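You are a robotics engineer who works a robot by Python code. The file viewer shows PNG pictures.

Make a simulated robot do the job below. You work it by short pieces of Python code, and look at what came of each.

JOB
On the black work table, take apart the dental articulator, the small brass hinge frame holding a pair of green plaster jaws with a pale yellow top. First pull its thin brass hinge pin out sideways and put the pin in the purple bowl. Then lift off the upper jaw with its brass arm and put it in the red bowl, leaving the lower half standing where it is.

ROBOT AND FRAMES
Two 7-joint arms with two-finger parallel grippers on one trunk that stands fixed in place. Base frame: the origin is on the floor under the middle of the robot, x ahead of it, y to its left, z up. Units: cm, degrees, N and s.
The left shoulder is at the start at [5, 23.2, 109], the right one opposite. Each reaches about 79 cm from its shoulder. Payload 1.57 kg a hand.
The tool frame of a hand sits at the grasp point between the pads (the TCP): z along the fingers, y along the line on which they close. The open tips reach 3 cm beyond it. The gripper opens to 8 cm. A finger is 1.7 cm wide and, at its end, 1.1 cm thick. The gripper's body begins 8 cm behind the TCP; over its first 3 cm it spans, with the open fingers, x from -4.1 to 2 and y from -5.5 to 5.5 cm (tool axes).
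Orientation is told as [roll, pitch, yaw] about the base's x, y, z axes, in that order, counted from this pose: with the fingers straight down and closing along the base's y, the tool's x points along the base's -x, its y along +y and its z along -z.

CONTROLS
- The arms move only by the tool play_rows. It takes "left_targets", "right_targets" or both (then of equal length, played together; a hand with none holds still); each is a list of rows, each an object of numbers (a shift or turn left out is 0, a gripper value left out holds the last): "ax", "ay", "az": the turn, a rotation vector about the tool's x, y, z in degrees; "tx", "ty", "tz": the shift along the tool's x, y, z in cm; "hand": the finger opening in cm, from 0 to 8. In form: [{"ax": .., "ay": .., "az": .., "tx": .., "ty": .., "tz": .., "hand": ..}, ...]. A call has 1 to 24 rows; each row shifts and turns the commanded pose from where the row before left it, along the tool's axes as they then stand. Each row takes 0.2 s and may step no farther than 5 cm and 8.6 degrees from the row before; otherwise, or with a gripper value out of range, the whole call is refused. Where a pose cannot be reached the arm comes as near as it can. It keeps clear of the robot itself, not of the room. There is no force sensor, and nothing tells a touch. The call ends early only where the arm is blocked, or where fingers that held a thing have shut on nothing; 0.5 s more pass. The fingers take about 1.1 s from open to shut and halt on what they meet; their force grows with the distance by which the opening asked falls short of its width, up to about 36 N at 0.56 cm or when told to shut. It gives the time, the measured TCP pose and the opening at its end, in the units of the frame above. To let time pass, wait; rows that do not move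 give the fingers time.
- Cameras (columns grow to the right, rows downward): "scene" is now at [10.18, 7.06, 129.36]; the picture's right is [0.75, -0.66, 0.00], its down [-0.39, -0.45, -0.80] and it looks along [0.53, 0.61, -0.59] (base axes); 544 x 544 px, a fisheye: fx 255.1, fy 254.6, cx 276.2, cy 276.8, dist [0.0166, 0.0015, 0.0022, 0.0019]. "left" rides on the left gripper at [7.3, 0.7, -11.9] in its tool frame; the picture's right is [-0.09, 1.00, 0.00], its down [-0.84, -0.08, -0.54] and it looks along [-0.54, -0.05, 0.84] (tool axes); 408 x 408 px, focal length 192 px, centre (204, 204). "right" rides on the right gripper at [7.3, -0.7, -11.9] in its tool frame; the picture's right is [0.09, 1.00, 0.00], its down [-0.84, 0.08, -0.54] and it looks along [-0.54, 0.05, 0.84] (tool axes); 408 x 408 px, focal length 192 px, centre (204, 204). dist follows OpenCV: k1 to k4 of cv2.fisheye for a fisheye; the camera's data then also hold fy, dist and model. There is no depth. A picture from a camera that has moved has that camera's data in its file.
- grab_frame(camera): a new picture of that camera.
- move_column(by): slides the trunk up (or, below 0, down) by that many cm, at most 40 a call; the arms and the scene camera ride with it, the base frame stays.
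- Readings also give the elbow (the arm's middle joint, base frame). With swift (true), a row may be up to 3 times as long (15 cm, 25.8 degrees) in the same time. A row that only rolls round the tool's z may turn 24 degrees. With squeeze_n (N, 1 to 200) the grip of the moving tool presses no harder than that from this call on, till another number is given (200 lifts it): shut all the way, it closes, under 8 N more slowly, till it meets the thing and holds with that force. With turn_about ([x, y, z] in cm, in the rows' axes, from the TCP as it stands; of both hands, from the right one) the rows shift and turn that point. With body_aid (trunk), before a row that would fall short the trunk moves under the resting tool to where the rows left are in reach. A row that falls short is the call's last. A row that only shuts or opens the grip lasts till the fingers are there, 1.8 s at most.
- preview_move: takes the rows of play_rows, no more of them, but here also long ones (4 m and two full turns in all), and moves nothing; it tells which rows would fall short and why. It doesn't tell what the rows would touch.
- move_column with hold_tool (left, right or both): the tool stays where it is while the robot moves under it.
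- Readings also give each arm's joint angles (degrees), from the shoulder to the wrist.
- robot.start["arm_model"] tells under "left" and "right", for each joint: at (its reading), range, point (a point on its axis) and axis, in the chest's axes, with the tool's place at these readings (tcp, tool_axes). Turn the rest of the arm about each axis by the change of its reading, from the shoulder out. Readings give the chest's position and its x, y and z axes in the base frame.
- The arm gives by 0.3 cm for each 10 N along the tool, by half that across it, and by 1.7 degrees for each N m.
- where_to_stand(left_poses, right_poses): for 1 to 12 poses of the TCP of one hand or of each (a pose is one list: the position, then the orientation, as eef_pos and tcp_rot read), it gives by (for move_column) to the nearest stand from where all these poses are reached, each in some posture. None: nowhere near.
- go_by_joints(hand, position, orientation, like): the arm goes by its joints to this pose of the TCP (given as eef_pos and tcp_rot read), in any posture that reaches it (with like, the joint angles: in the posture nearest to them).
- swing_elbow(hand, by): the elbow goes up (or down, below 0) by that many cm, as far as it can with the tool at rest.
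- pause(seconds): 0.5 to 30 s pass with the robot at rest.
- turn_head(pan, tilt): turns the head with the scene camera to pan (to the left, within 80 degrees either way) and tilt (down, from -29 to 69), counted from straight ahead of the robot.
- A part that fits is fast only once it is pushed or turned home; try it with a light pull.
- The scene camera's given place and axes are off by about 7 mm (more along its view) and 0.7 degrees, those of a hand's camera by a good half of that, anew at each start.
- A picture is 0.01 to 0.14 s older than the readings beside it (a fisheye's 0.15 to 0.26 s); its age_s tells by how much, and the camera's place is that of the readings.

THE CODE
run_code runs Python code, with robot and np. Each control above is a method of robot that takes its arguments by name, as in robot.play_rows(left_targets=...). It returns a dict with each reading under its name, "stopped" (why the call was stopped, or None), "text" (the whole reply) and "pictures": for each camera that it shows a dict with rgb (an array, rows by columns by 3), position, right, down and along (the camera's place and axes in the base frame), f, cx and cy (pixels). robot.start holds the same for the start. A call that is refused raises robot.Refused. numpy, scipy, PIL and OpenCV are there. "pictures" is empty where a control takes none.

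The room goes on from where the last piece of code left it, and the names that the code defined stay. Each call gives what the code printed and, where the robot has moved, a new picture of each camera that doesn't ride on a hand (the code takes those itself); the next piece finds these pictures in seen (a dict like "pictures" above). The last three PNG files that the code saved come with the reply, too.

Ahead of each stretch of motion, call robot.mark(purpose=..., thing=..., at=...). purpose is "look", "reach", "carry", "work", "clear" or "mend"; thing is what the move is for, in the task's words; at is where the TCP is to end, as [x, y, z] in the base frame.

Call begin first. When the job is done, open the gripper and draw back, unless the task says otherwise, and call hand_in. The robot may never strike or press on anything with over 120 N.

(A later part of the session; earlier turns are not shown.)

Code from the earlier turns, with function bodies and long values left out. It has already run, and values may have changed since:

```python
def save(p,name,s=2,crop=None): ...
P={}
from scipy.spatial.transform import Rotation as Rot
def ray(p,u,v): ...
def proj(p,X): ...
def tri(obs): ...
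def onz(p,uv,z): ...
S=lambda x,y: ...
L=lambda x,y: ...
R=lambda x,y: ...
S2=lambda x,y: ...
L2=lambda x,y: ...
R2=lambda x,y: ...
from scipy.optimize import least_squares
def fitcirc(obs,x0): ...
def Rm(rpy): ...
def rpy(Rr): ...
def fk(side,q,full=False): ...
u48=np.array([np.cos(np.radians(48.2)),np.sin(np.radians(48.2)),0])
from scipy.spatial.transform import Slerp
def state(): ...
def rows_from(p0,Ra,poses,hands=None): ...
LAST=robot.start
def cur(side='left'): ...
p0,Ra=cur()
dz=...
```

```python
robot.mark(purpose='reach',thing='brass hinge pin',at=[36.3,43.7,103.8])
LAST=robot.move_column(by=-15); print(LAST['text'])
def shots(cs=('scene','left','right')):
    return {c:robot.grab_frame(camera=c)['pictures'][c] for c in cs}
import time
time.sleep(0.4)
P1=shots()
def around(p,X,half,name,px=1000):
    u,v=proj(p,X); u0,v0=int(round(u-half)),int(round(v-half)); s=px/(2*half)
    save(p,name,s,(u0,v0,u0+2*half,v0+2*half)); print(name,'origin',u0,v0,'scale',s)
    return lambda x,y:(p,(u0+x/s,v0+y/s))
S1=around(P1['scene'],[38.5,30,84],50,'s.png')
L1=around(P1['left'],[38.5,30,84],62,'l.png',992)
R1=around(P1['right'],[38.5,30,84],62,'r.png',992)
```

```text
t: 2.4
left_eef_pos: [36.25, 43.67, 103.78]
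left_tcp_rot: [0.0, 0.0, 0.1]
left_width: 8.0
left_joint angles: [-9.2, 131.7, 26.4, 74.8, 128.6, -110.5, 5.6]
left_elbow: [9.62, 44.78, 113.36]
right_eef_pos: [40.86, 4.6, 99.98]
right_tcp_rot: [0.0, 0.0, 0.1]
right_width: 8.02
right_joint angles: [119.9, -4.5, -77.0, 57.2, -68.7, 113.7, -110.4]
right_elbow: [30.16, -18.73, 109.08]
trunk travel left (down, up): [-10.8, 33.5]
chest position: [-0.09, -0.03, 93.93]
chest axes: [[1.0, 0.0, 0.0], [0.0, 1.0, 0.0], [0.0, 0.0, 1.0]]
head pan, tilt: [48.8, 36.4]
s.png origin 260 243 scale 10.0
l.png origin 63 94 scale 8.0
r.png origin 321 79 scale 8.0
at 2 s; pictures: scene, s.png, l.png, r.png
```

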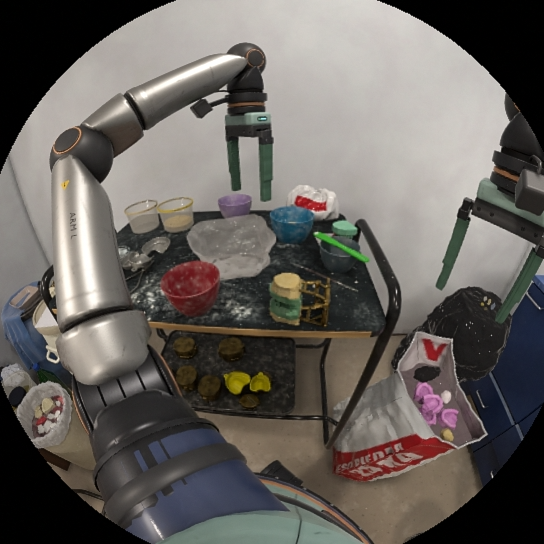

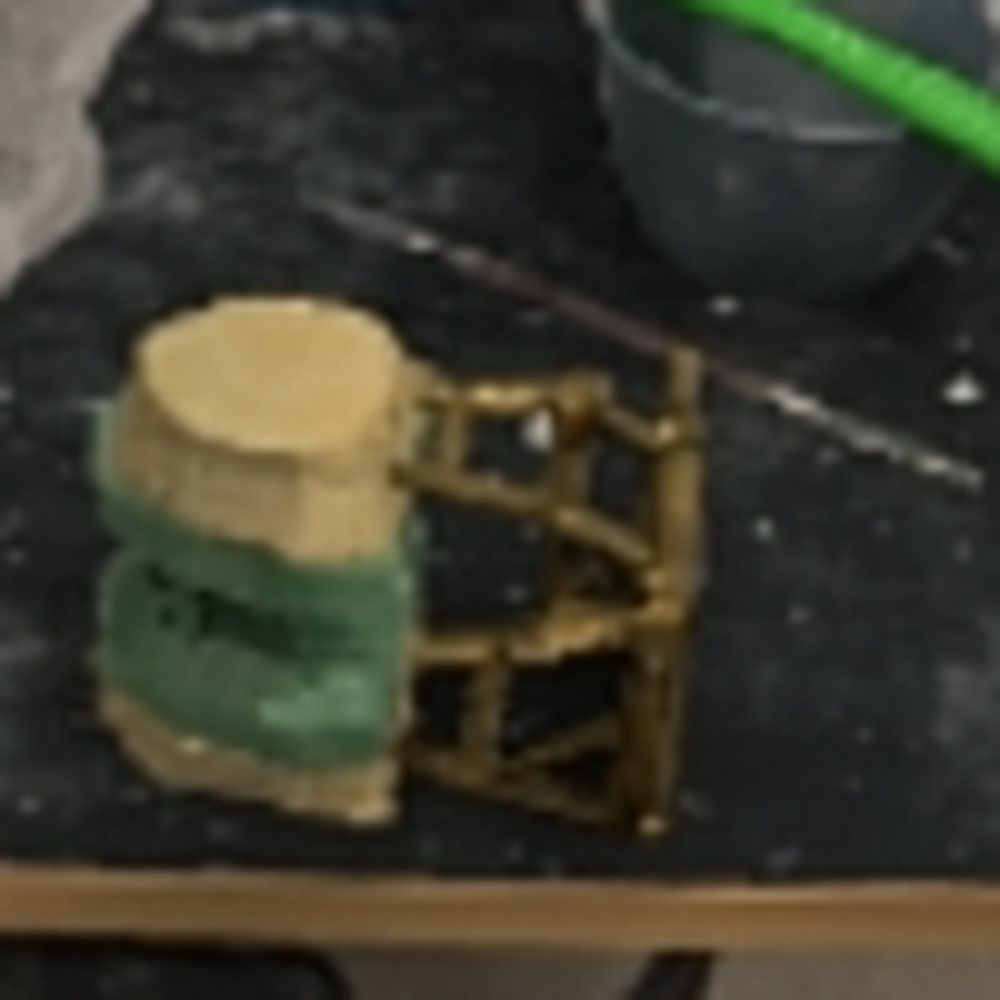

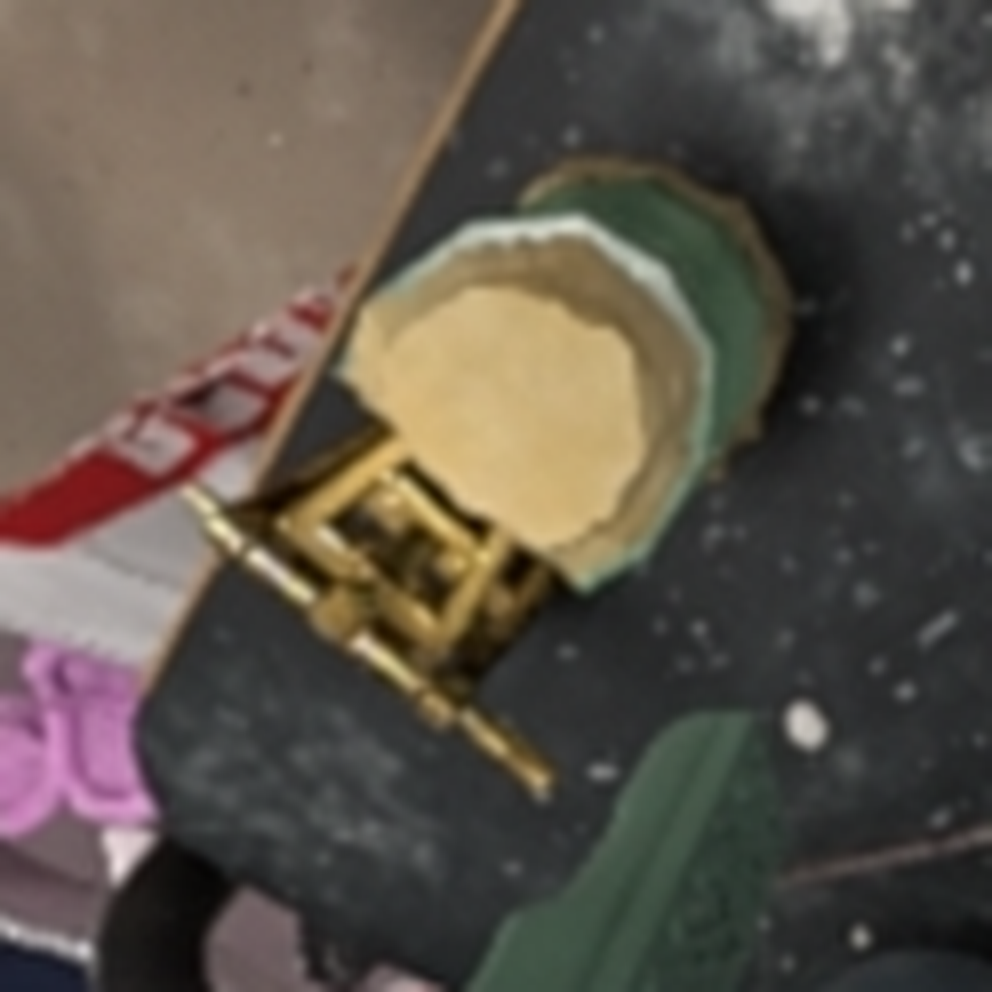

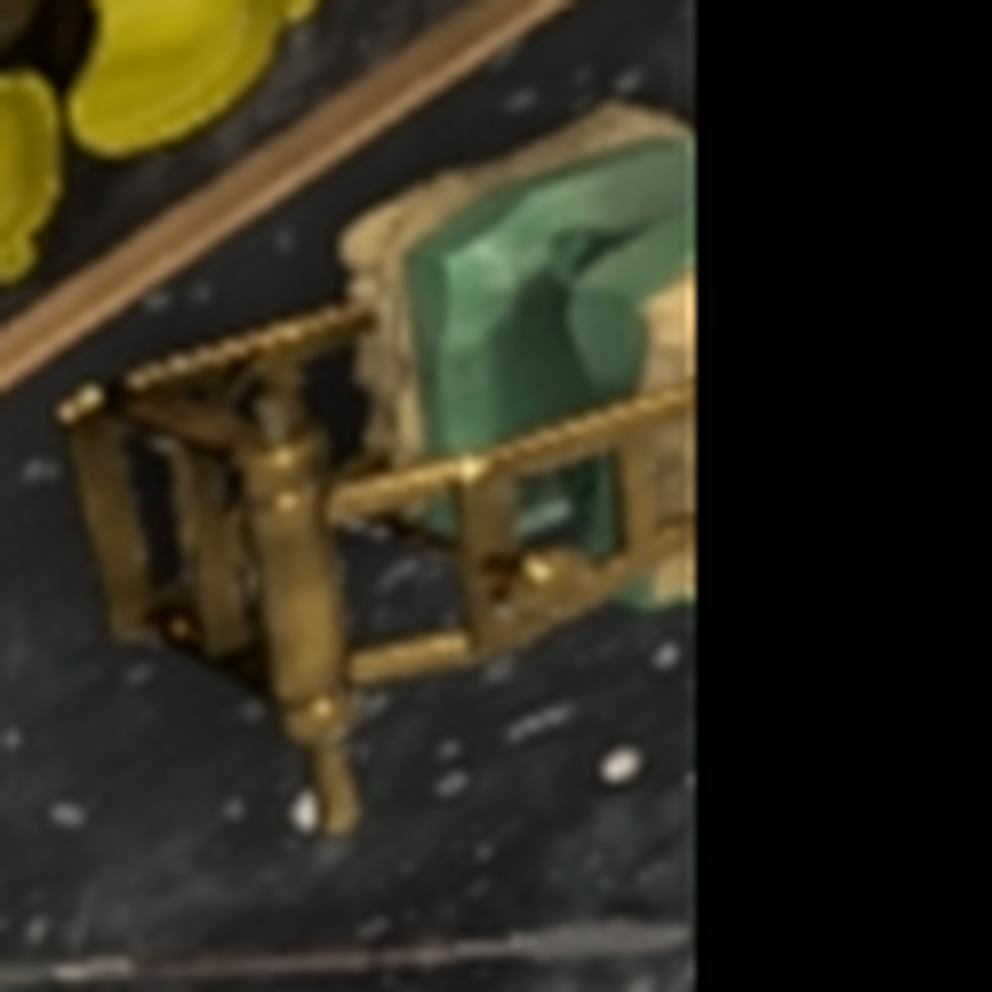

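```python
for D in (P,P1):
    for c in D: D[c]['cam']=c
TR={
'crumb':[S(665,260),L(860,868),R(380,832),S1(540,430),L1(805,725),R1(310,808)],
'tip':[S(820,235),L(545,910),R(338,825),S1(686,356),L1(548,787),R1(341,825)],
'collar':[S(812,355),L(415,793),R(303,712),S1(678,432),L1(434,705),R1(316,718)],
'near collar':[S1(662,608),L1(228,535),R1(284,468)],
'thin end':[L1(190,492),R1(274,400),L(128,520)],
'top':[S(330,330),L(555,395),R(755,410),S1(270,375),L1(512,415)],
'crumb2':[S(372,127),R(650,794),R1(620,765)],
'crumb3':[R(148,845),R1(66,814),L(585,932),L1(602,771),S1(765,526),S(925,402)],
'tool1':[S2(678,426),L2(529,413),R2(888,417),S1(320,208)],
'tool2':[S2(906,543),L2(373,452),R2(702,429),S1(980,480)],
'green':[S2(768,321),L2(526,505),R2(875,513)],
'mint':[S2(872,275),L2(519,579),R2(812,586)],
}
CAL={c:np.zeros(6) for c in ('scene','left','right')}
def cal(p,x=None):
    x=CAL[p['cam']] if x is None else x
    A=np.array([p['right'],p['down'],p['along']]).T
    A2=A@Rot.from_rotvec(x[3:],degrees=True).as_matrix()
    q=dict(p); q['position']=p['position']+A@x[:3]; q['right'],q['down'],q['along']=A2.T
    return q
def bundle():
    names=list(TR); X0=np.concatenate([tri(TR[n])[0] for n in names]); cs=list(CAL)
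    sig={'scene':[.4,.4,.6,.4,.4,.4],'left':[.23,.23,.3,.23,.23,.23],'right':[.23,.23,.3,.23,.23,.23]}
    def f(x):
        res=[]
        for i,c in enumerate(cs): res+=list(x[6*i:6*i+6]/sig[c])
        for j,n in enumerate(names):
            for p,uv in TR[n]:
                i=cs.index(p['cam']); res+=list((proj(cal(p,x[6*i:6*i+6]),x[18+3*j:21+3*j])-uv)/0.6)
        return res
    r=least_squares(f,np.r_[np.zeros(18),X0],loss='soft_l1')
    for i,c in enumerate(cs): CAL[c]=r.x[6*i:6*i+6]; print(c,CAL[c])
    out={}
    for j,n in enumerate(names):
        out[n]=r.x[18+3*j:21+3*j]; print(n,out[n],np.array([np.linalg.norm(proj(cal(p),out[n])-uv) for p,uv in TR[n]]))
    return out
X=bundle()
d=X['tip']-X['thin end']; print(np.linalg.norm(d),np.degrees(np.arctan2(d[1],d[0])))
d=X['collar']-X['near collar']; print(np.linalg.norm(d),np.degrees(np.arctan2(d[1],d[0])))
```

```text
scene [ 0.55 -0.34 -1.26  0.21  0.23  0.62]
left [ 0.06 -0.2   0.18  0.05 -0.61 -0.13]
right [ 0.01  0.03 -0.06 -0.37 -0.23 -0.27]
crumb [46.31 33.91 79.77] [0.13 0.17 0.54 0.79 0.35 1.27]
tip [44.57 29.39 85.38] [0.17 0.19 0.39 0.54 0.16 0.48]
collar [42.36 27.64 85.5 ] [0.22 0.58 0.06 0.47 0.54 0.5 ]
near collar [38.2  24.68 85.52] [0.23 0.11 0.14]
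thin end [37.29 24.16 85.28] [0.26 0.53 0.93]
top [35.77 32.24 87.75] [0.6  0.59 0.89 0.37 0.38]
crumb2 [44.78 40.36 79.58] [0.03 0.27 0.19]
crumb3 [47.09 28.24 79.9 ] [0.27 0.33 0.31 0.03 0.5  0.3 ]
tool1 [48.76 44.21 79.91] [0.19 0.32 0.92 1.42]
tool2 [51.85 25.76 80.03] [0.19 0.45 0.25 0.43]
green [56.72 43.17 86.11] [0.2  0.13 0.09]
mint [67.26 41.5  85.95] [0.48 0.36 0.8 ]
8.962105419207372 35.69278133194547
5.101165149210962 35.410706092509834
at 2 s; pictures: none, as the robot has not moved
```

```python
from math import comb
def bez(ctrl,s):
    n=len(ctrl)-1; return sum(comb(n,i)*s**i*(1-s)**(n-i)*np.array(c,float) for i,c in enumerate(ctrl))
def ease(t): return 0.5*t+0.5*(3*t*t-2*t**3)
def path(ctrl,Ra,Rb,n,r0=0,r1=1):
    sl=Slerp([0,1],Rot.from_matrix([Ra,Rb]))
    return [(bez(ctrl,ease(i/n)),sl(ease(np.clip((i/n-r0)/(r1-r0),0,1))).as_matrix()) for i in range(1,n+1)]
CMD={'left':cur('left'),'right':cur('right')}
def go(poses,hands=None,side='left',**kw):
    global LAST
    rows=rows_from(*CMD[side],poses,hands)
    pv=robot.preview_move(**{side+'_targets':rows})['text']
    if 'every row' not in pv: print('NOT MOVED',pv); return False
    LAST=robot.play_rows(**{side+'_targets':rows},**kw)
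    CMD[side]=(np.array(poses[-1][0],float),poses[-1][1])
    print('stopped',LAST['stopped'],'t',LAST['t'],'cmd',CMD[side][0],rpy(CMD[side][1]),'is',LAST[side+'_eef_pos'],LAST[side+'_tcp_rot'],'w',LAST[side+'_width'],'q',LAST[side+'_joint angles'],'elbow',LAST[side+'_elbow'],'chest',LAST['chest position'])
    return LAST['stopped'] is None
p0,Ra=CMD['left']
tgt=np.array([43.9,28.9,91.5])
robot.mark(purpose='reach',thing='brass hinge pin',at=list(map(float,tgt)))
n=10
go(path([p0,[43.2,30.3,99],tgt],Ra,Rm([0,0,35.6]),n,0,0.9),[max(2.6,8-0.7*(i+1)) for i in range(n)])
time.sleep(0.3)
def shots(cs=('scene','left','right')):
    D={c:robot.grab_frame(camera=c)['pictures'][c] for c in cs}
    for c in D: D[c]['cam']=c
    return D
P2=shots()
save(P2['left'],'l.png',2.5)
L3=around(P2['left'],[42,27.5,85.4],62,'l2.png',992)
R3=around(P2['right'],[42,27.5,84],62,'r.png',992)
```

```text
stopped None t 4.8 cmd [43.9 28.9 91.5] [ 0.   0.  35.6] is [43.91, 28.84, 91.48] [0.3, -0.1, 35.6] w 2.57 q [-33.8, 137.1, 43.7, 91.0, 127.4, -88.8, 66.9] elbow [18.67, 42.27, 111.73] chest [-0.03, 0.05, 94.16]
l2.png origin 140 84 scale 8.0
r.png origin 292 101 scale 8.0
at 5 s; pictures: scene, l.png, l2.png, r.png
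```

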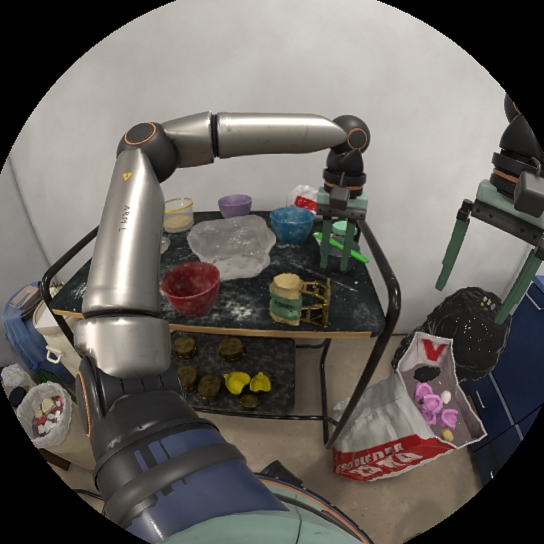

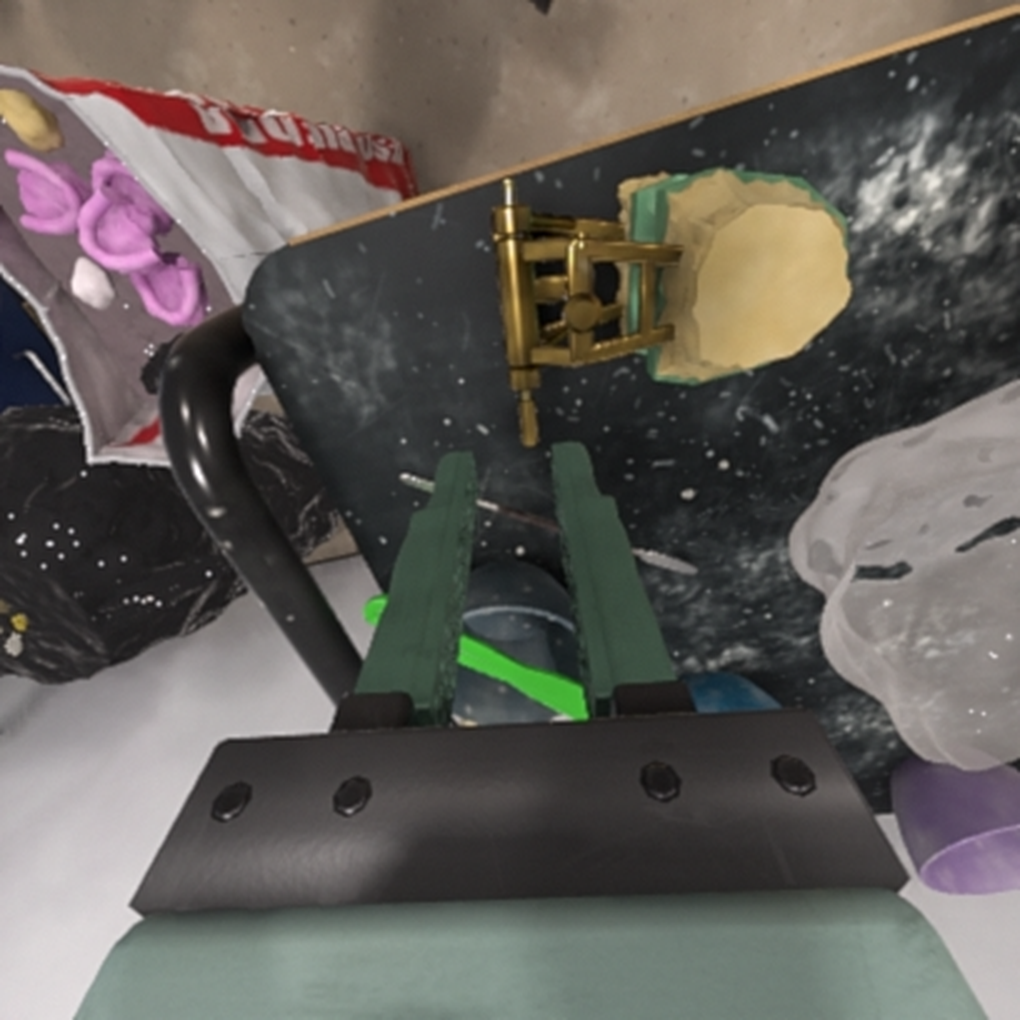

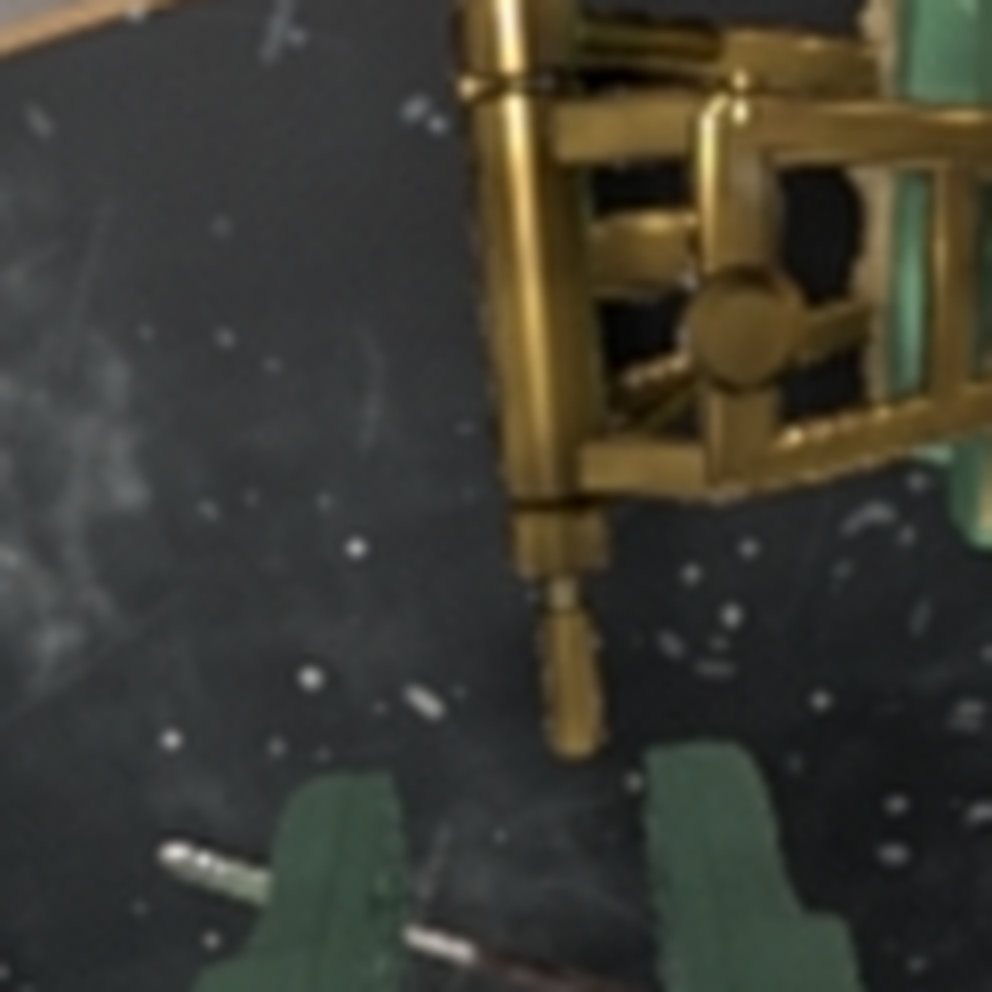

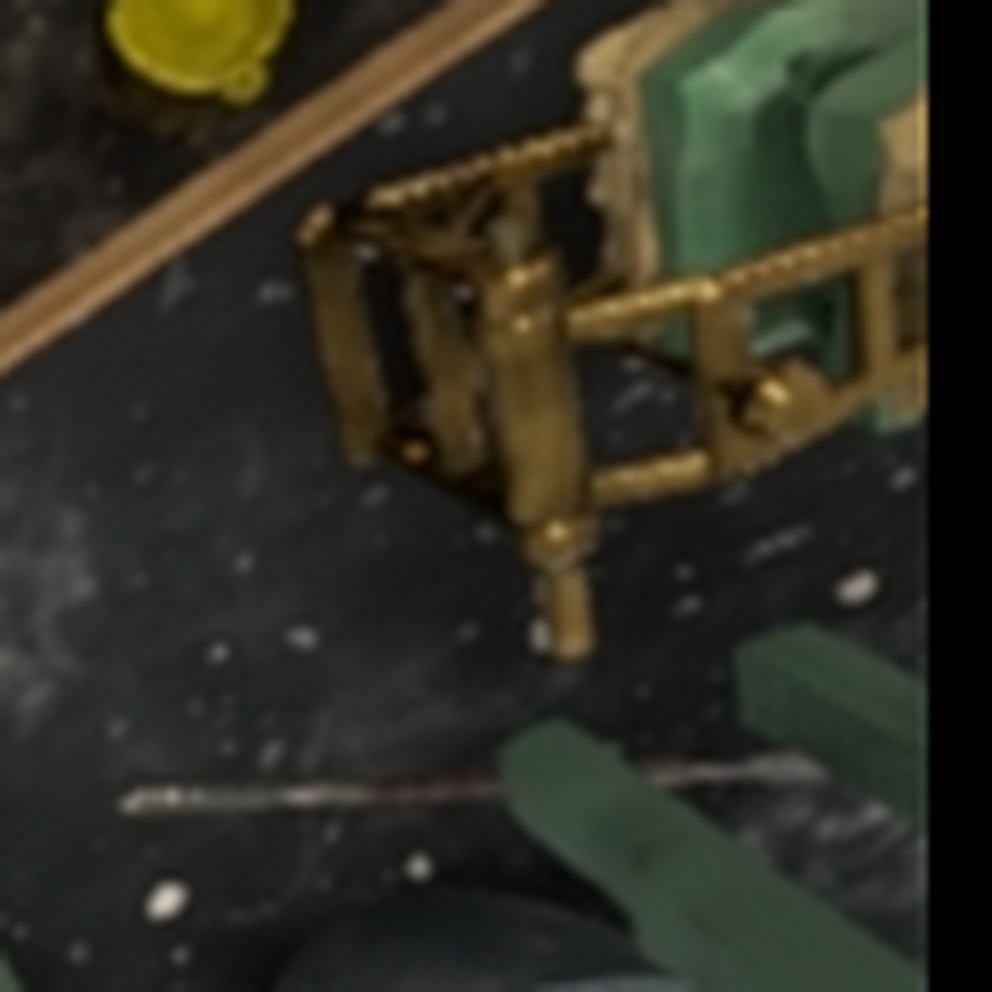

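```python
Lf=lambda x,y:(P2['left'],(x/2.5,y/2.5))
TR['tip']+=[L3(577,752),R3(573,652)]
TR['collar']+=[L3(559,541),R3(557,542)]
TR['near collar']+=[Lf(511,222),R3(522,288)]
TR['thin end']+=[Lf(508,180),R3(513,220)]
TR['crumb2']+=[Lf(688,493),R3(857,587)]
TR['crumb3']+=[L3(424,702),R3(301,637)]
TR['tool1']+=[Lf(696,571)]; TR['tool2']+=[L3(158,850),R3(122,803)]
TR['c4']=[L3(311,678),R3(218,652)]
TR['c5']=[L3(356,547),R3(244,562)]
X=bundle()
for a,b in (('tip','thin end'),('collar','near collar')):
    d=X[a]-X[b]; print(np.linalg.norm(d),np.degrees(np.arctan2(d[1],d[0])),d[2])
pt,Rt=cur()
for s in (-1,1):
    for xx in (0.85,-0.85):
        F=pt+Rt@np.array([xx,s*1.285,3])
        print(s,xx,'L',(proj(cal(P2['left']),F)-[140,84])*8,'raw',(proj(P2['left'],F)-[140,84])*8,'R',(proj(cal(P2['right']),F)-[292,101])*8)
for n in ('tip','collar','near collar','thin end'): print(n,Rt.T@(X[n]-pt))
for uv in (L3(577,752),L3(566,610),L3(562,577),L3(556,505),Lf(510,207),Lf(508,180)): print(Rt.T@(onz(cal(uv[0]),uv[1],X['collar'][2])-pt))
L4=around(P2['left'],[35.7,32.3,86.5],55,'l2.png',990)
```

```text
scene [ 0.34 -0.29 -1.47 -0.    0.14  0.59]
left [-0.42 -0.52 -0.05  0.23 -0.3  -0.17]
right [ 0.15 -0.22 -0.18 -0.16 -0.27 -0.56]
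crumb [45.73 33.76 79.82] [0.12 0.26 0.63 0.78 0.46 1.32]
tip [44.   29.23 85.43] [0.28 0.33 0.45 0.41 0.3  0.4  0.33 0.27]
collar [41.81 27.55 85.55] [0.2  0.47 0.2  0.3  0.96 0.84 0.89 0.65]
near collar [37.72 24.63 85.54] [0.04 0.97 0.37 0.41 0.14]
thin end [36.81 24.04 85.38] [0.35 0.49 0.79 0.37 0.74]
top [35.23 32.05 87.87] [0.61 0.67 0.78 0.45 0.56]
crumb2 [44.14 40.03 79.73] [0.34 0.42 0.21 0.29 0.13]
crumb3 [46.53 28.11 79.95] [0.39 0.24 0.41 0.09 0.54 0.3  0.06 0.12]
tool1 [48.12 44.06 79.94] [0.34 0.25 0.7  1.64 0.09]
tool2 [51.09 25.54 80.26] [0.08 1.02 0.44 0.39 0.63 0.18]
green [56.09 43.02 86.09] [0.16 0.29 0.18]
mint [66.62 41.39 85.92] [0.4  0.44 1.11]
c4 [47.08 26.35 79.99] [0.01 0.01]
c5 [44.86 26.   79.94] [0.16 0.23]
8.873793186280917 35.82076944062286 0.04794516662927606
5.023597718831285 35.50907629952821 0.013187171269265718
-1 0.85 L [433.08 790.83] raw [384.65 734.54] R [590.82 717.52]
-1 -0.85 L [451.35 928.02] raw [405.57 874.88] R [600.96 790.32]
1 0.85 L [677.18 771.29] raw [629.15 713.92] R [759.91 651.57]
1 -0.85 L [682.53 910.7 ] raw [637.02 856.47] R [765.29 728.33]
tip [-0.29  0.23  6.06]
collar [2.47 0.14 5.92]
near collar [7.49 0.15 5.93]
thin end [8.58 0.2  6.09]
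[-0.2   0.24  5.93]
[1.64 0.24 5.93]
[2.05 0.22 5.92]
[2.89 0.22 5.92]
[7.87 0.18 5.91]
[8.56 0.18 5.91]
l2.png origin 238 57 scale 9.0
at 5 s; pictures: l2.png
```

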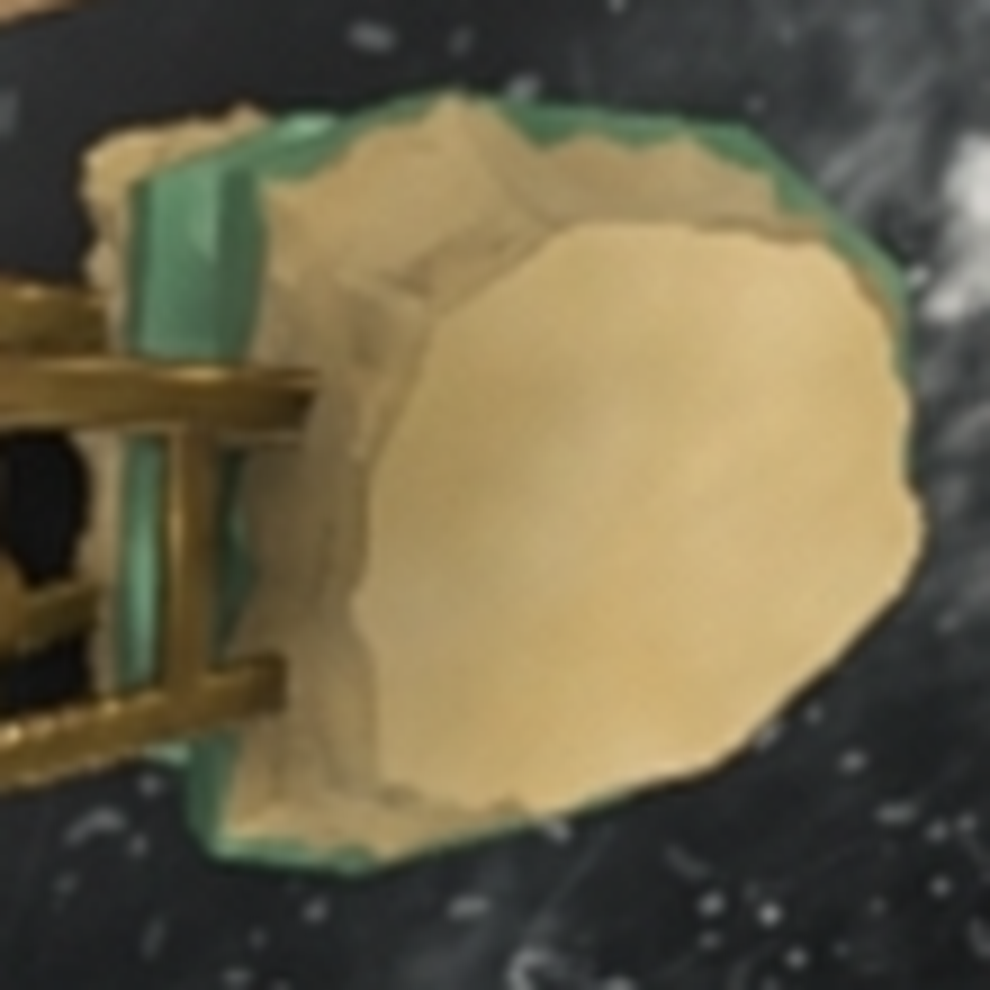

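```python
KN=[]  # known points: (pic,uv,X,sigma_uv)
for (s,xx),uv in {(-1,.85):L3(392,772),(1,.85):L3(643,750)}.items(): KN.append((uv[0],uv[1],pt+Rt@np.array([xx,s*1.3,3]),np.array([.4,1.2])))
for (s,xx),uv in {(-1,.85):R3(560,718),(1,.85):R3(735,653),(1,-.85):R3(743,727)}.items(): KN.append((uv[0],uv[1],pt+Rt@np.array([xx,s*1.3,3]),np.array([1.2,1.2])))
def bundle(show=None):
    names=list(TR); X0=np.concatenate([tri(TR[n])[0] for n in names]); cs=list(CAL)
    sig={'scene':[.4,.4,.7,.4,.4,.4],'left':[.25,.25,.35,.3,.3,.3],'right':[.25,.25,.35,.3,.3,.3]}
    def f(x):
        res=[];cache={}
        def cp(p):
            if id(p) not in cache:
                i=cs.index(p['cam']); cache[id(p)]=cal(p,x[6*i:6*i+6])
            return cache[id(p)]
        for i,c in enumerate(cs): res+=list(x[6*i:6*i+6]/sig[c])
        for j,n in enumerate(names):
            for p,uv in TR[n]: res+=list((proj(cp(p),x[18+3*j:21+3*j])-uv)/0.7)
        for p,uv,Xk,sg in KN: res+=list((proj(cp(p),Xk)-uv)/sg)
        return res
    r=least_squares(f,np.r_[np.zeros(18),X0])
    for i,c in enumerate(cs): CAL[c]=r.x[6*i:6*i+6]; print(c,CAL[c])
    out={}
    for j,n in enumerate(names):
        out[n]=r.x[18+3*j:21+3*j]
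        if show is None or n in show: print(n,out[n],np.array([np.linalg.norm(proj(cal(p),out[n])-uv) for p,uv in TR[n]]))
    print('known',[proj(cal(p),Xk)-uv for p,uv,Xk,sg in KN])
    return out
X=bundle()
for a,b in (('tip','thin end'),('collar','near collar')):
    d=X[a]-X[b]; print(np.linalg.norm(d),np.degrees(np.arctan2(d[1],d[0])),d[2])
for n in ('tip','collar','near collar','thin end'): print(n,Rt.T@(X[n]-pt))
for uv in (L3(577,752),L3(566,610),L3(562,577),L3(556,505),Lf(510,207),Lf(508,180)): print(Rt.T@(onz(cal(uv[0]),uv[1],X['collar'][2])-pt))
S3=around(P2['scene'],[43,28.5,87],40,'s.png',960)
for s in (-1,1):
    print(proj(cal(P2['scene']),pt+Rt@np.array([.85,s*1.3,3])))
```

```text
scene [ 0.07 -0.44 -1.13  0.    0.12  0.52]
left [-0.02 -0.27  0.06  0.56 -0.37  0.13]
right [ 0.49 -0.25 -0.28 -0.17 -0.26 -0.45]
crumb [45.72 34.17 79.82] [0.19 0.36 0.8  0.89 0.6  1.08]
tip [43.96 29.64 85.45] [0.34 0.34 0.4  0.45 0.56 0.4  0.41 0.27]
collar [41.77 27.97 85.58] [0.3  0.55 0.27 0.29 0.9  0.86 1.   0.61]
near collar [37.67 25.06 85.56] [0.07 0.83 0.45 0.69 0.25]
thin end [36.74 24.48 85.36] [0.69 0.55 0.79 0.23 0.75]
top [35.23 32.49 87.89] [0.73 0.67 0.96 0.73 1.07]
crumb2 [44.08 40.36 79.85] [0.39 0.48 0.22 0.4  0.16]
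crumb3 [46.47 28.52 79.98] [0.36 0.31 0.57 0.14 0.59 0.27 0.23 0.2 ]
tool1 [48.1  44.4  79.99] [0.19 0.36 1.02 1.45 0.09]
tool2 [51.03 25.94 80.25] [0.2  1.03 0.53 0.6  0.98 0.31]
green [56.01 43.37 86.18] [0.26 0.29 0.09]
mint [66.41 41.69 86.04] [0.54 0.44 0.75]
c4 [47.   26.74 80.  ] [0.15 0.21]
c5 [44.78 26.41 79.95] [0.29 0.41]
known [array([0.34, 0.37]), array([-0.04,  0.43]), array([ 0.6, -0.1]), array([-0.09, -0.32]), array([-0.31, -0.02])]
8.871270484139876 35.57292294516645 0.08615294149309705
5.025911535575339 35.37052939406434 0.016930512227233407
tip [-0.5   0.59  6.03]
collar [2.26 0.51 5.9 ]
near collar [7.28 0.53 5.91]
thin end [8.37 0.6  6.11]
[-0.4   0.61  5.9 ]
[1.44 0.62 5.9 ]
[1.84 0.6  5.9 ]
[2.68 0.6  5.9 ]
[7.66 0.58 5.89]
[8.35 0.59 5.89]
s.png origin 293 235 scale 12.0
[339.8  271.07]
[326.12 269.27]
at 5 s; pictures: s.png
```

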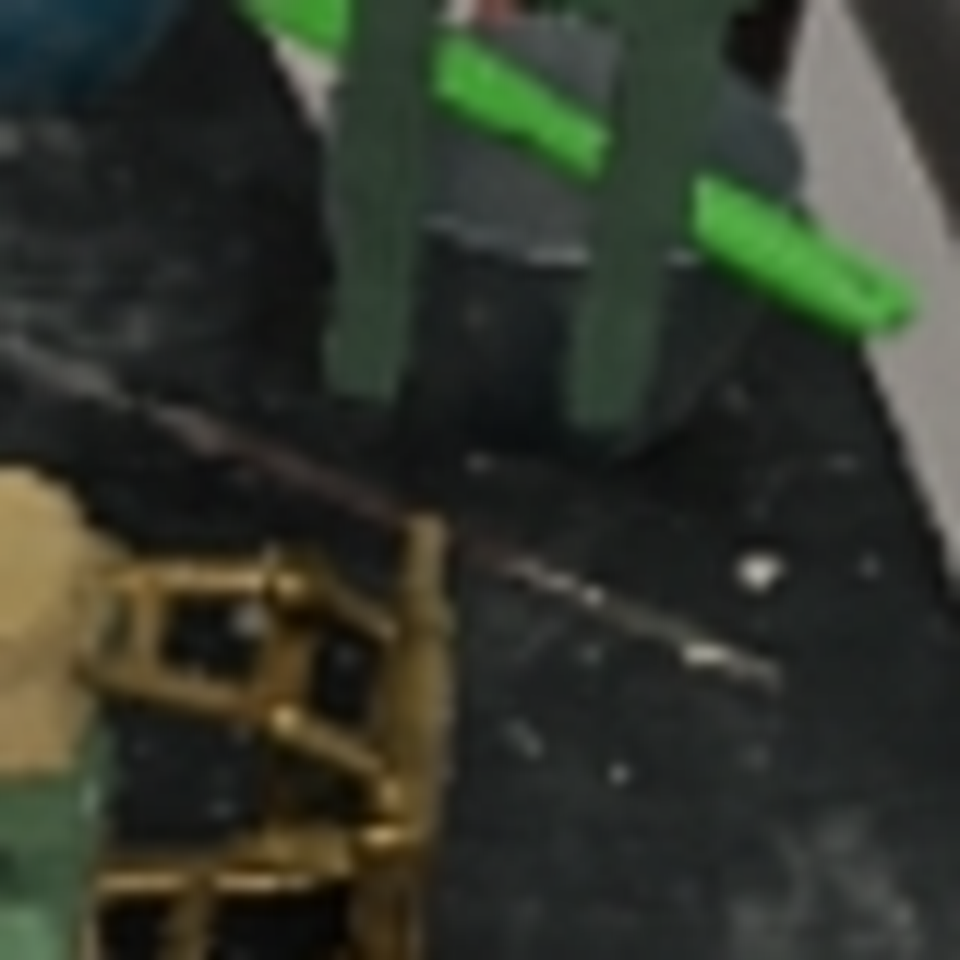

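```python
G=pt+Rt@np.array([0.42,0.58,5.93]); print(G)
tgt=G+[0,0,1.85]
p0,Ra=CMD['left']
robot.mark(purpose='reach',thing='brass hinge pin',at=list(map(float,tgt)))
go(path([p0,[tgt[0],tgt[1],89.8],tgt],Ra,Rm([0,0,35.5]),5),[2.6,2.6,2.2,1.8,1.8])
time.sleep(0.3)
P3=shots()
pt,Rt=cur()
L5=around(P3['left'],G+[-2.6,-1.9,0],83,'l2.png',996)
R5=around(P3['right'],[42,27.5,84],62,'r.png',992)
for n in ('tip','collar','near collar','thin end'): print(n,Rt.T@(X[n]-pt),proj(cal(P3['left']),X[n]))
```

```text
[43.22 29.1  85.55]
stopped None t 6.2 cmd [43.22 29.1  87.4 ] [ 0.   0.  35.5] is [43.22, 29.04, 87.35] [0.3, -0.1, 35.6] w 1.79 q [-35.3, 134.3, 41.2, 97.4, 124.1, -83.0, 69.1] elbow [18.8, 43.25, 110.58] chest [-0.03, 0.05, 94.16]
l2.png origin 118 66 scale 6.0
r.png origin 292 101 scale 8.0
tip [-0.95  0.05  1.9 ] [207.87 202.29]
collar [ 1.81 -0.04  1.77] [203.54 172.26]
near collar [ 6.83 -0.01  1.77] [195.69  95.88]
thin end [7.92 0.05 1.97] [194.76  74.55]
at 6 s; pictures: scene, l2.png, r.png
```

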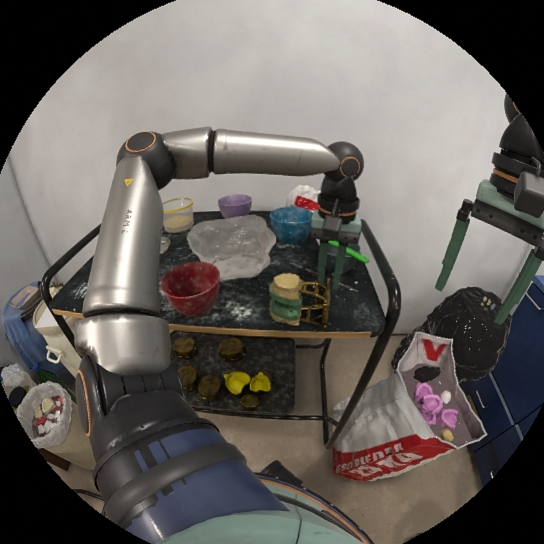

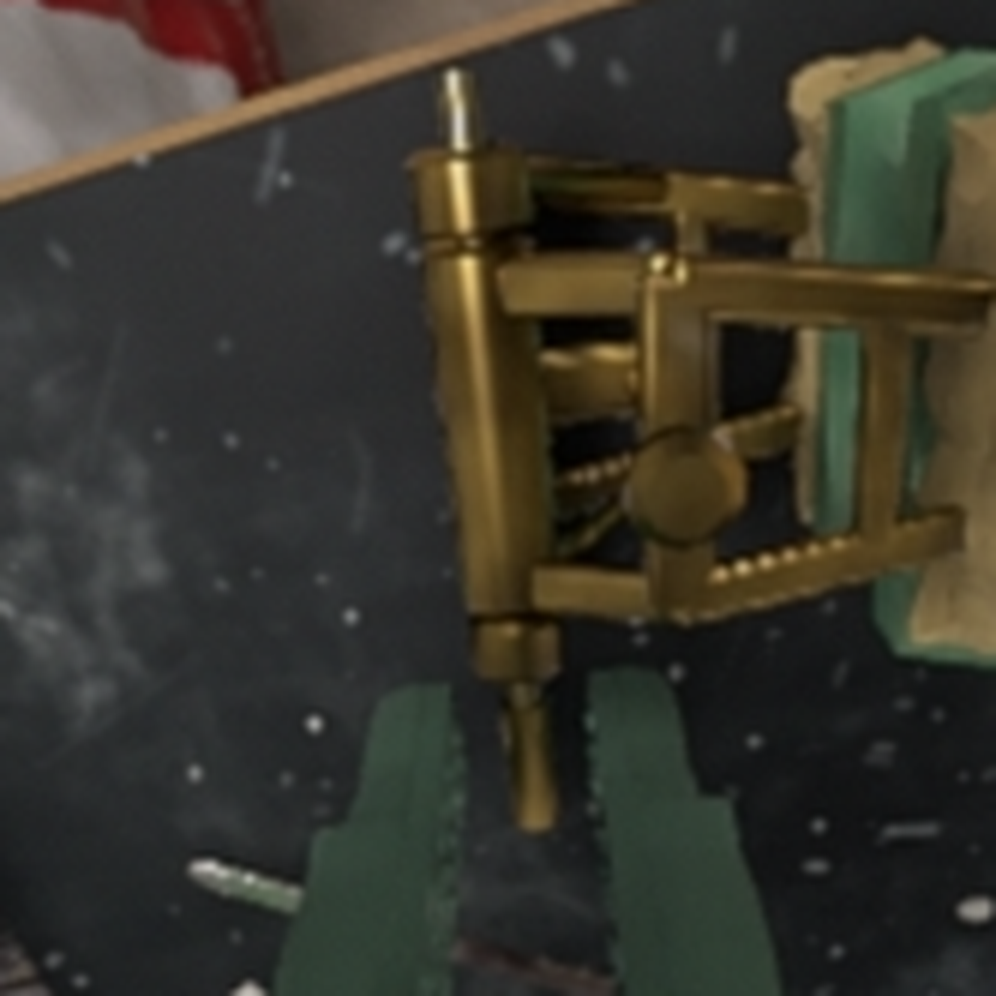

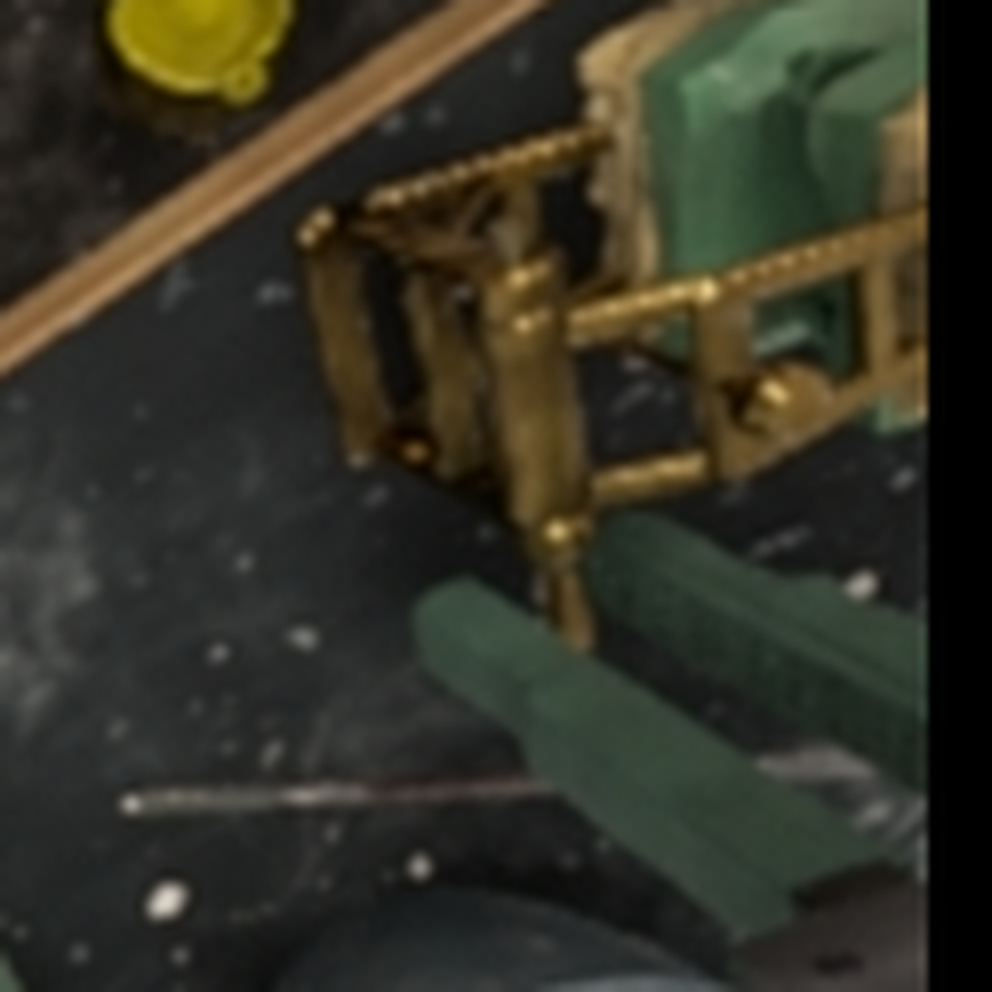

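```python
LAST=robot.play_rows(left_targets=[{'hand':0}],squeeze_n=20); print(LAST['stopped'],LAST['left_width'],LAST['left_eef_pos'],LAST['left_tcp_rot'])
P4=shots()
save(P4['left'],'l1.png',6,(118,66,284,232))
ax=np.array([np.cos(np.radians(35.5)),np.sin(np.radians(35.5)),0])
if 0.2<LAST['left_width']<0.9:
    p0,Ra=CMD['left']; PG=p0.copy()
    robot.mark(purpose='work',thing='brass hinge pin',at=list(map(float,p0+ax*7.2)))
    go([(p0+ax*s,Ra) for s in (0.2,0.5,0.8)])
    time.sleep(0.3)
    P5=shots()
    save(P5['left'],'l2.png',6,(118,66,284,232))
    save(P5['right'],'r.png',8,(292,101,416,225))
```

```text
None 0.52 [43.21, 29.05, 87.35] [0.3, -0.1, 35.6]
stopped None t 8.3 cmd [43.87 29.56 87.4 ] [ 0.   0.  35.5] is [43.96, 29.65, 87.27] [0.2, -0.1, 35.7] w 0.53 q [-36.1, 134.7, 41.2, 95.6, 124.2, -83.2, 68.0] elbow [19.37, 43.55, 110.33] chest [-0.04, 0.04, 94.16]
at 8 s; pictures: scene, l1.png, l2.png, r.png
```

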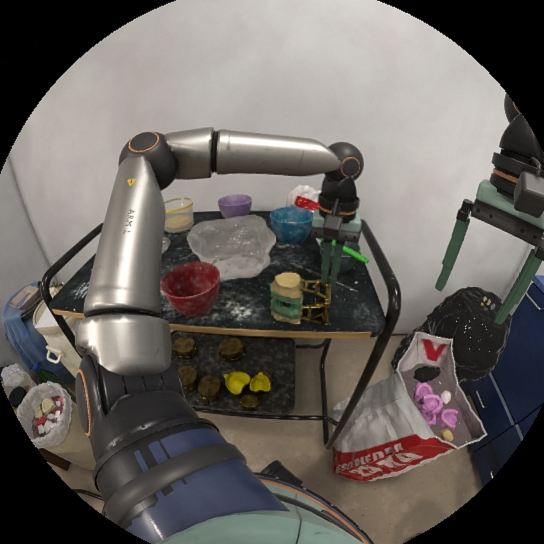

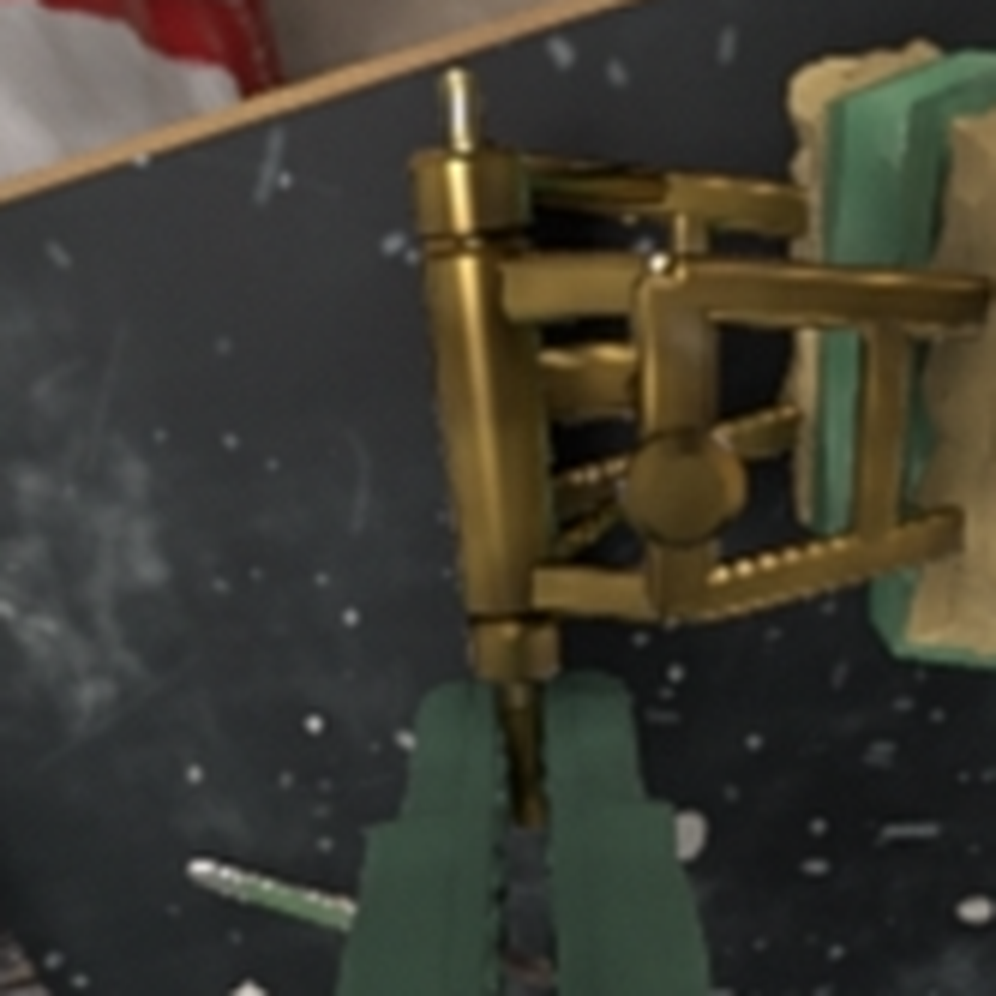

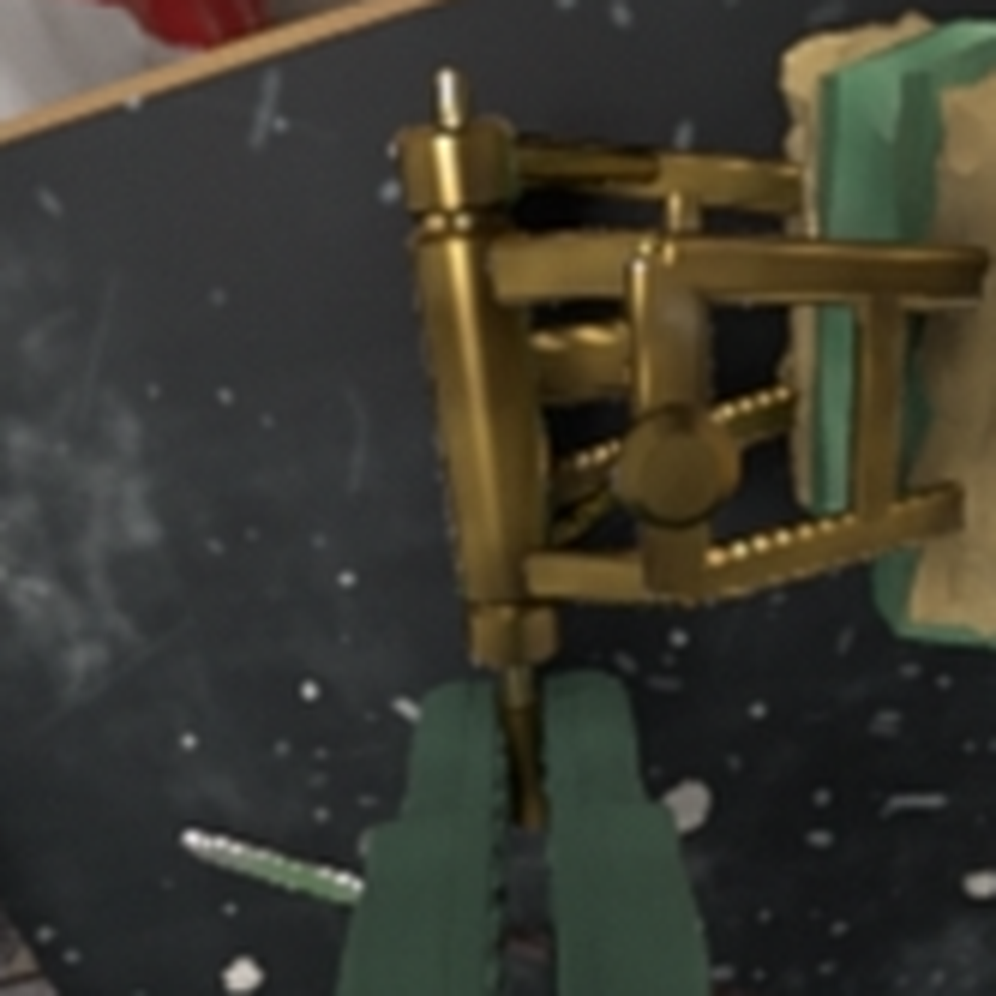

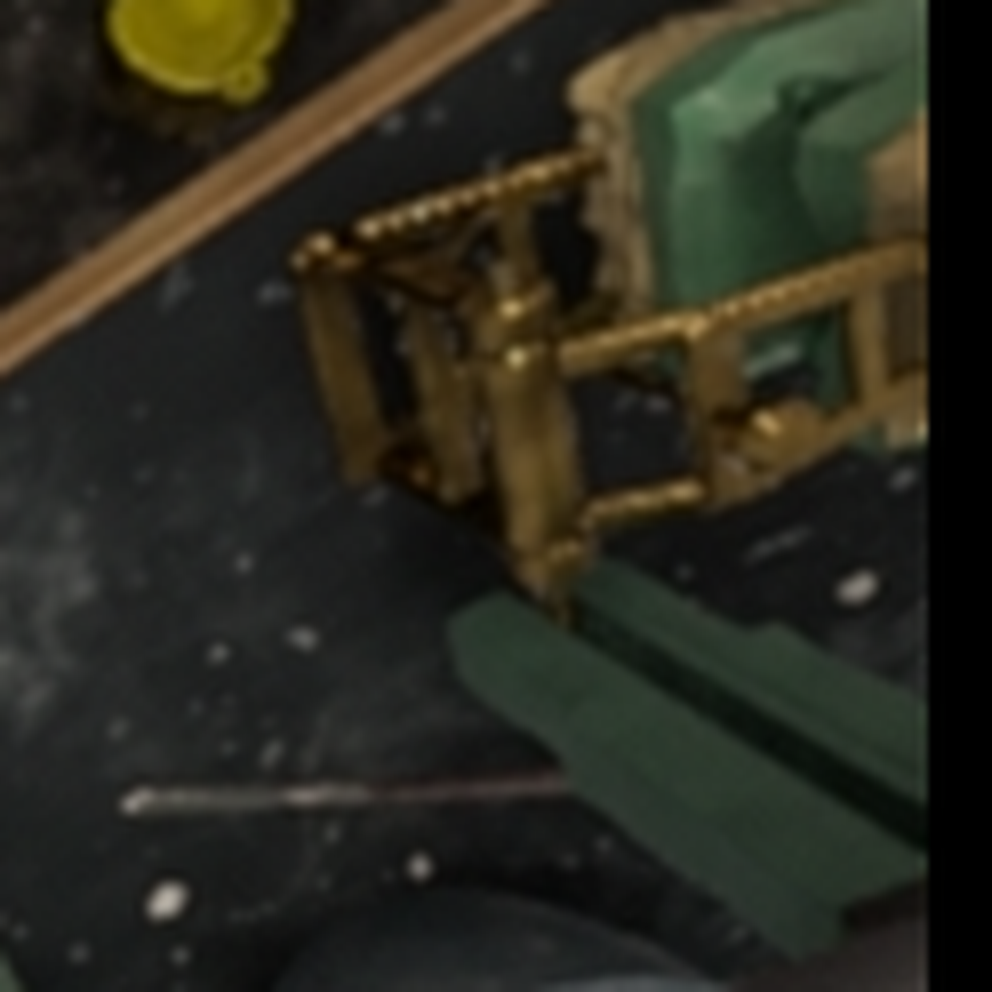

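```python
L6=lambda x,y:(cal(P5['left']),(118+x/6,66+y/6))
L7=lambda x,y:(cal(P4['left']),(118+x/6,66+y/6))
a0=onz(*L7(470,195),85.56); b0=onz(*L7(515,650),85.56)
a=onz(*L6(457,167),85.56); b=onz(*L6(512,634),85.56)
print(a0,b0,np.degrees(np.arctan2(*(b0-a0)[1::-1]))); print(a,b,np.degrees(np.arctan2(*(b-a)[1::-1])))
CMD['right']=cur('right'); p0,Ra=CMD['right']; print(p0)
for yaw in (36.5,45,55):
  for pit in (-45,-55,-65,-75):
    Rb=Rm([0,pit,yaw]); tp=np.array([a[0],a[1],83.6])-Rb[:,2]*2.0
    r=robot.preview_move(right_targets=rows_from(p0,Ra,[(tp-Rb[:,2]*5,Rb),(tp,Rb)])); print(yaw,pit,tp,r['text'])
def avg(c,n=8):
    ps=[robot.grab_frame(camera=c)['pictures'][c] for i in range(n)]
    p=dict(ps[-1]); p['rgb']=np.mean([q['rgb'].astype(float) for q in ps],0); p['cam']=c; return p
def bright(p,g=0.6):
    q=dict(p); q['rgb']=255*(np.clip(p['rgb'],0,255)/255.)**g; return q
A5={c:avg(c) for c in ('scene','right')}
S5=around(bright(A5['scene']),[38.5,27.5,83],31,'s.png',992)
R6=around(bright(A5['right']),[39.5,27.5,83],41,'r.png',984)
```

```text
[37.76 25.17 85.56] [41.9  28.09 85.56] 35.18083548671563
[38.11 25.28 85.56] [42.23 28.31 85.56] 36.27347545507454
[ 40.89   4.63 100.02]
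36.5 -45 [36.97 24.44 85.01] every row is in reach
36.5 -55 [36.79 24.31 84.75] every row is in reach
36.5 -65 [36.65 24.2  84.45] every row is in reach
36.5 -75 [36.55 24.13 84.12] right hand would fall short: row 1 (row 1: the arm would meet the robot's body; short by 0.6 cm and 2.0 degrees; another posture of the arm reaches the last pose; with body_aid the robot looks for a place from which the rows are in reach)
45 -45 [37.11 24.28 85.01] every row is in reach
45 -55 [36.95 24.12 84.75] every row is in reach
45 -65 [36.82 24.   84.45] every row is in reach
45 -75 [36.74 23.92 84.12] every row is in reach
55 -45 [37.3  24.12 85.01] every row is in reach
55 -55 [37.17 23.94 84.75] every row is in reach
55 -65 [37.07 23.8  84.45] every row is in reach
55 -75 [37.   23.7  84.12] right hand would fall short: row 1, 2 (row 1: joint 5 at its end (1 is at the shoulder); short by 0.8 cm and 3.0 degrees; another posture of the arm reaches the last pose; with body_aid the robot looks for a place from which the rows are in reach)
s.png origin 288 273 scale 16.0
r.png origin 317 104 scale 12.0
at 8 s; pictures: scene, s.png, r.png
```

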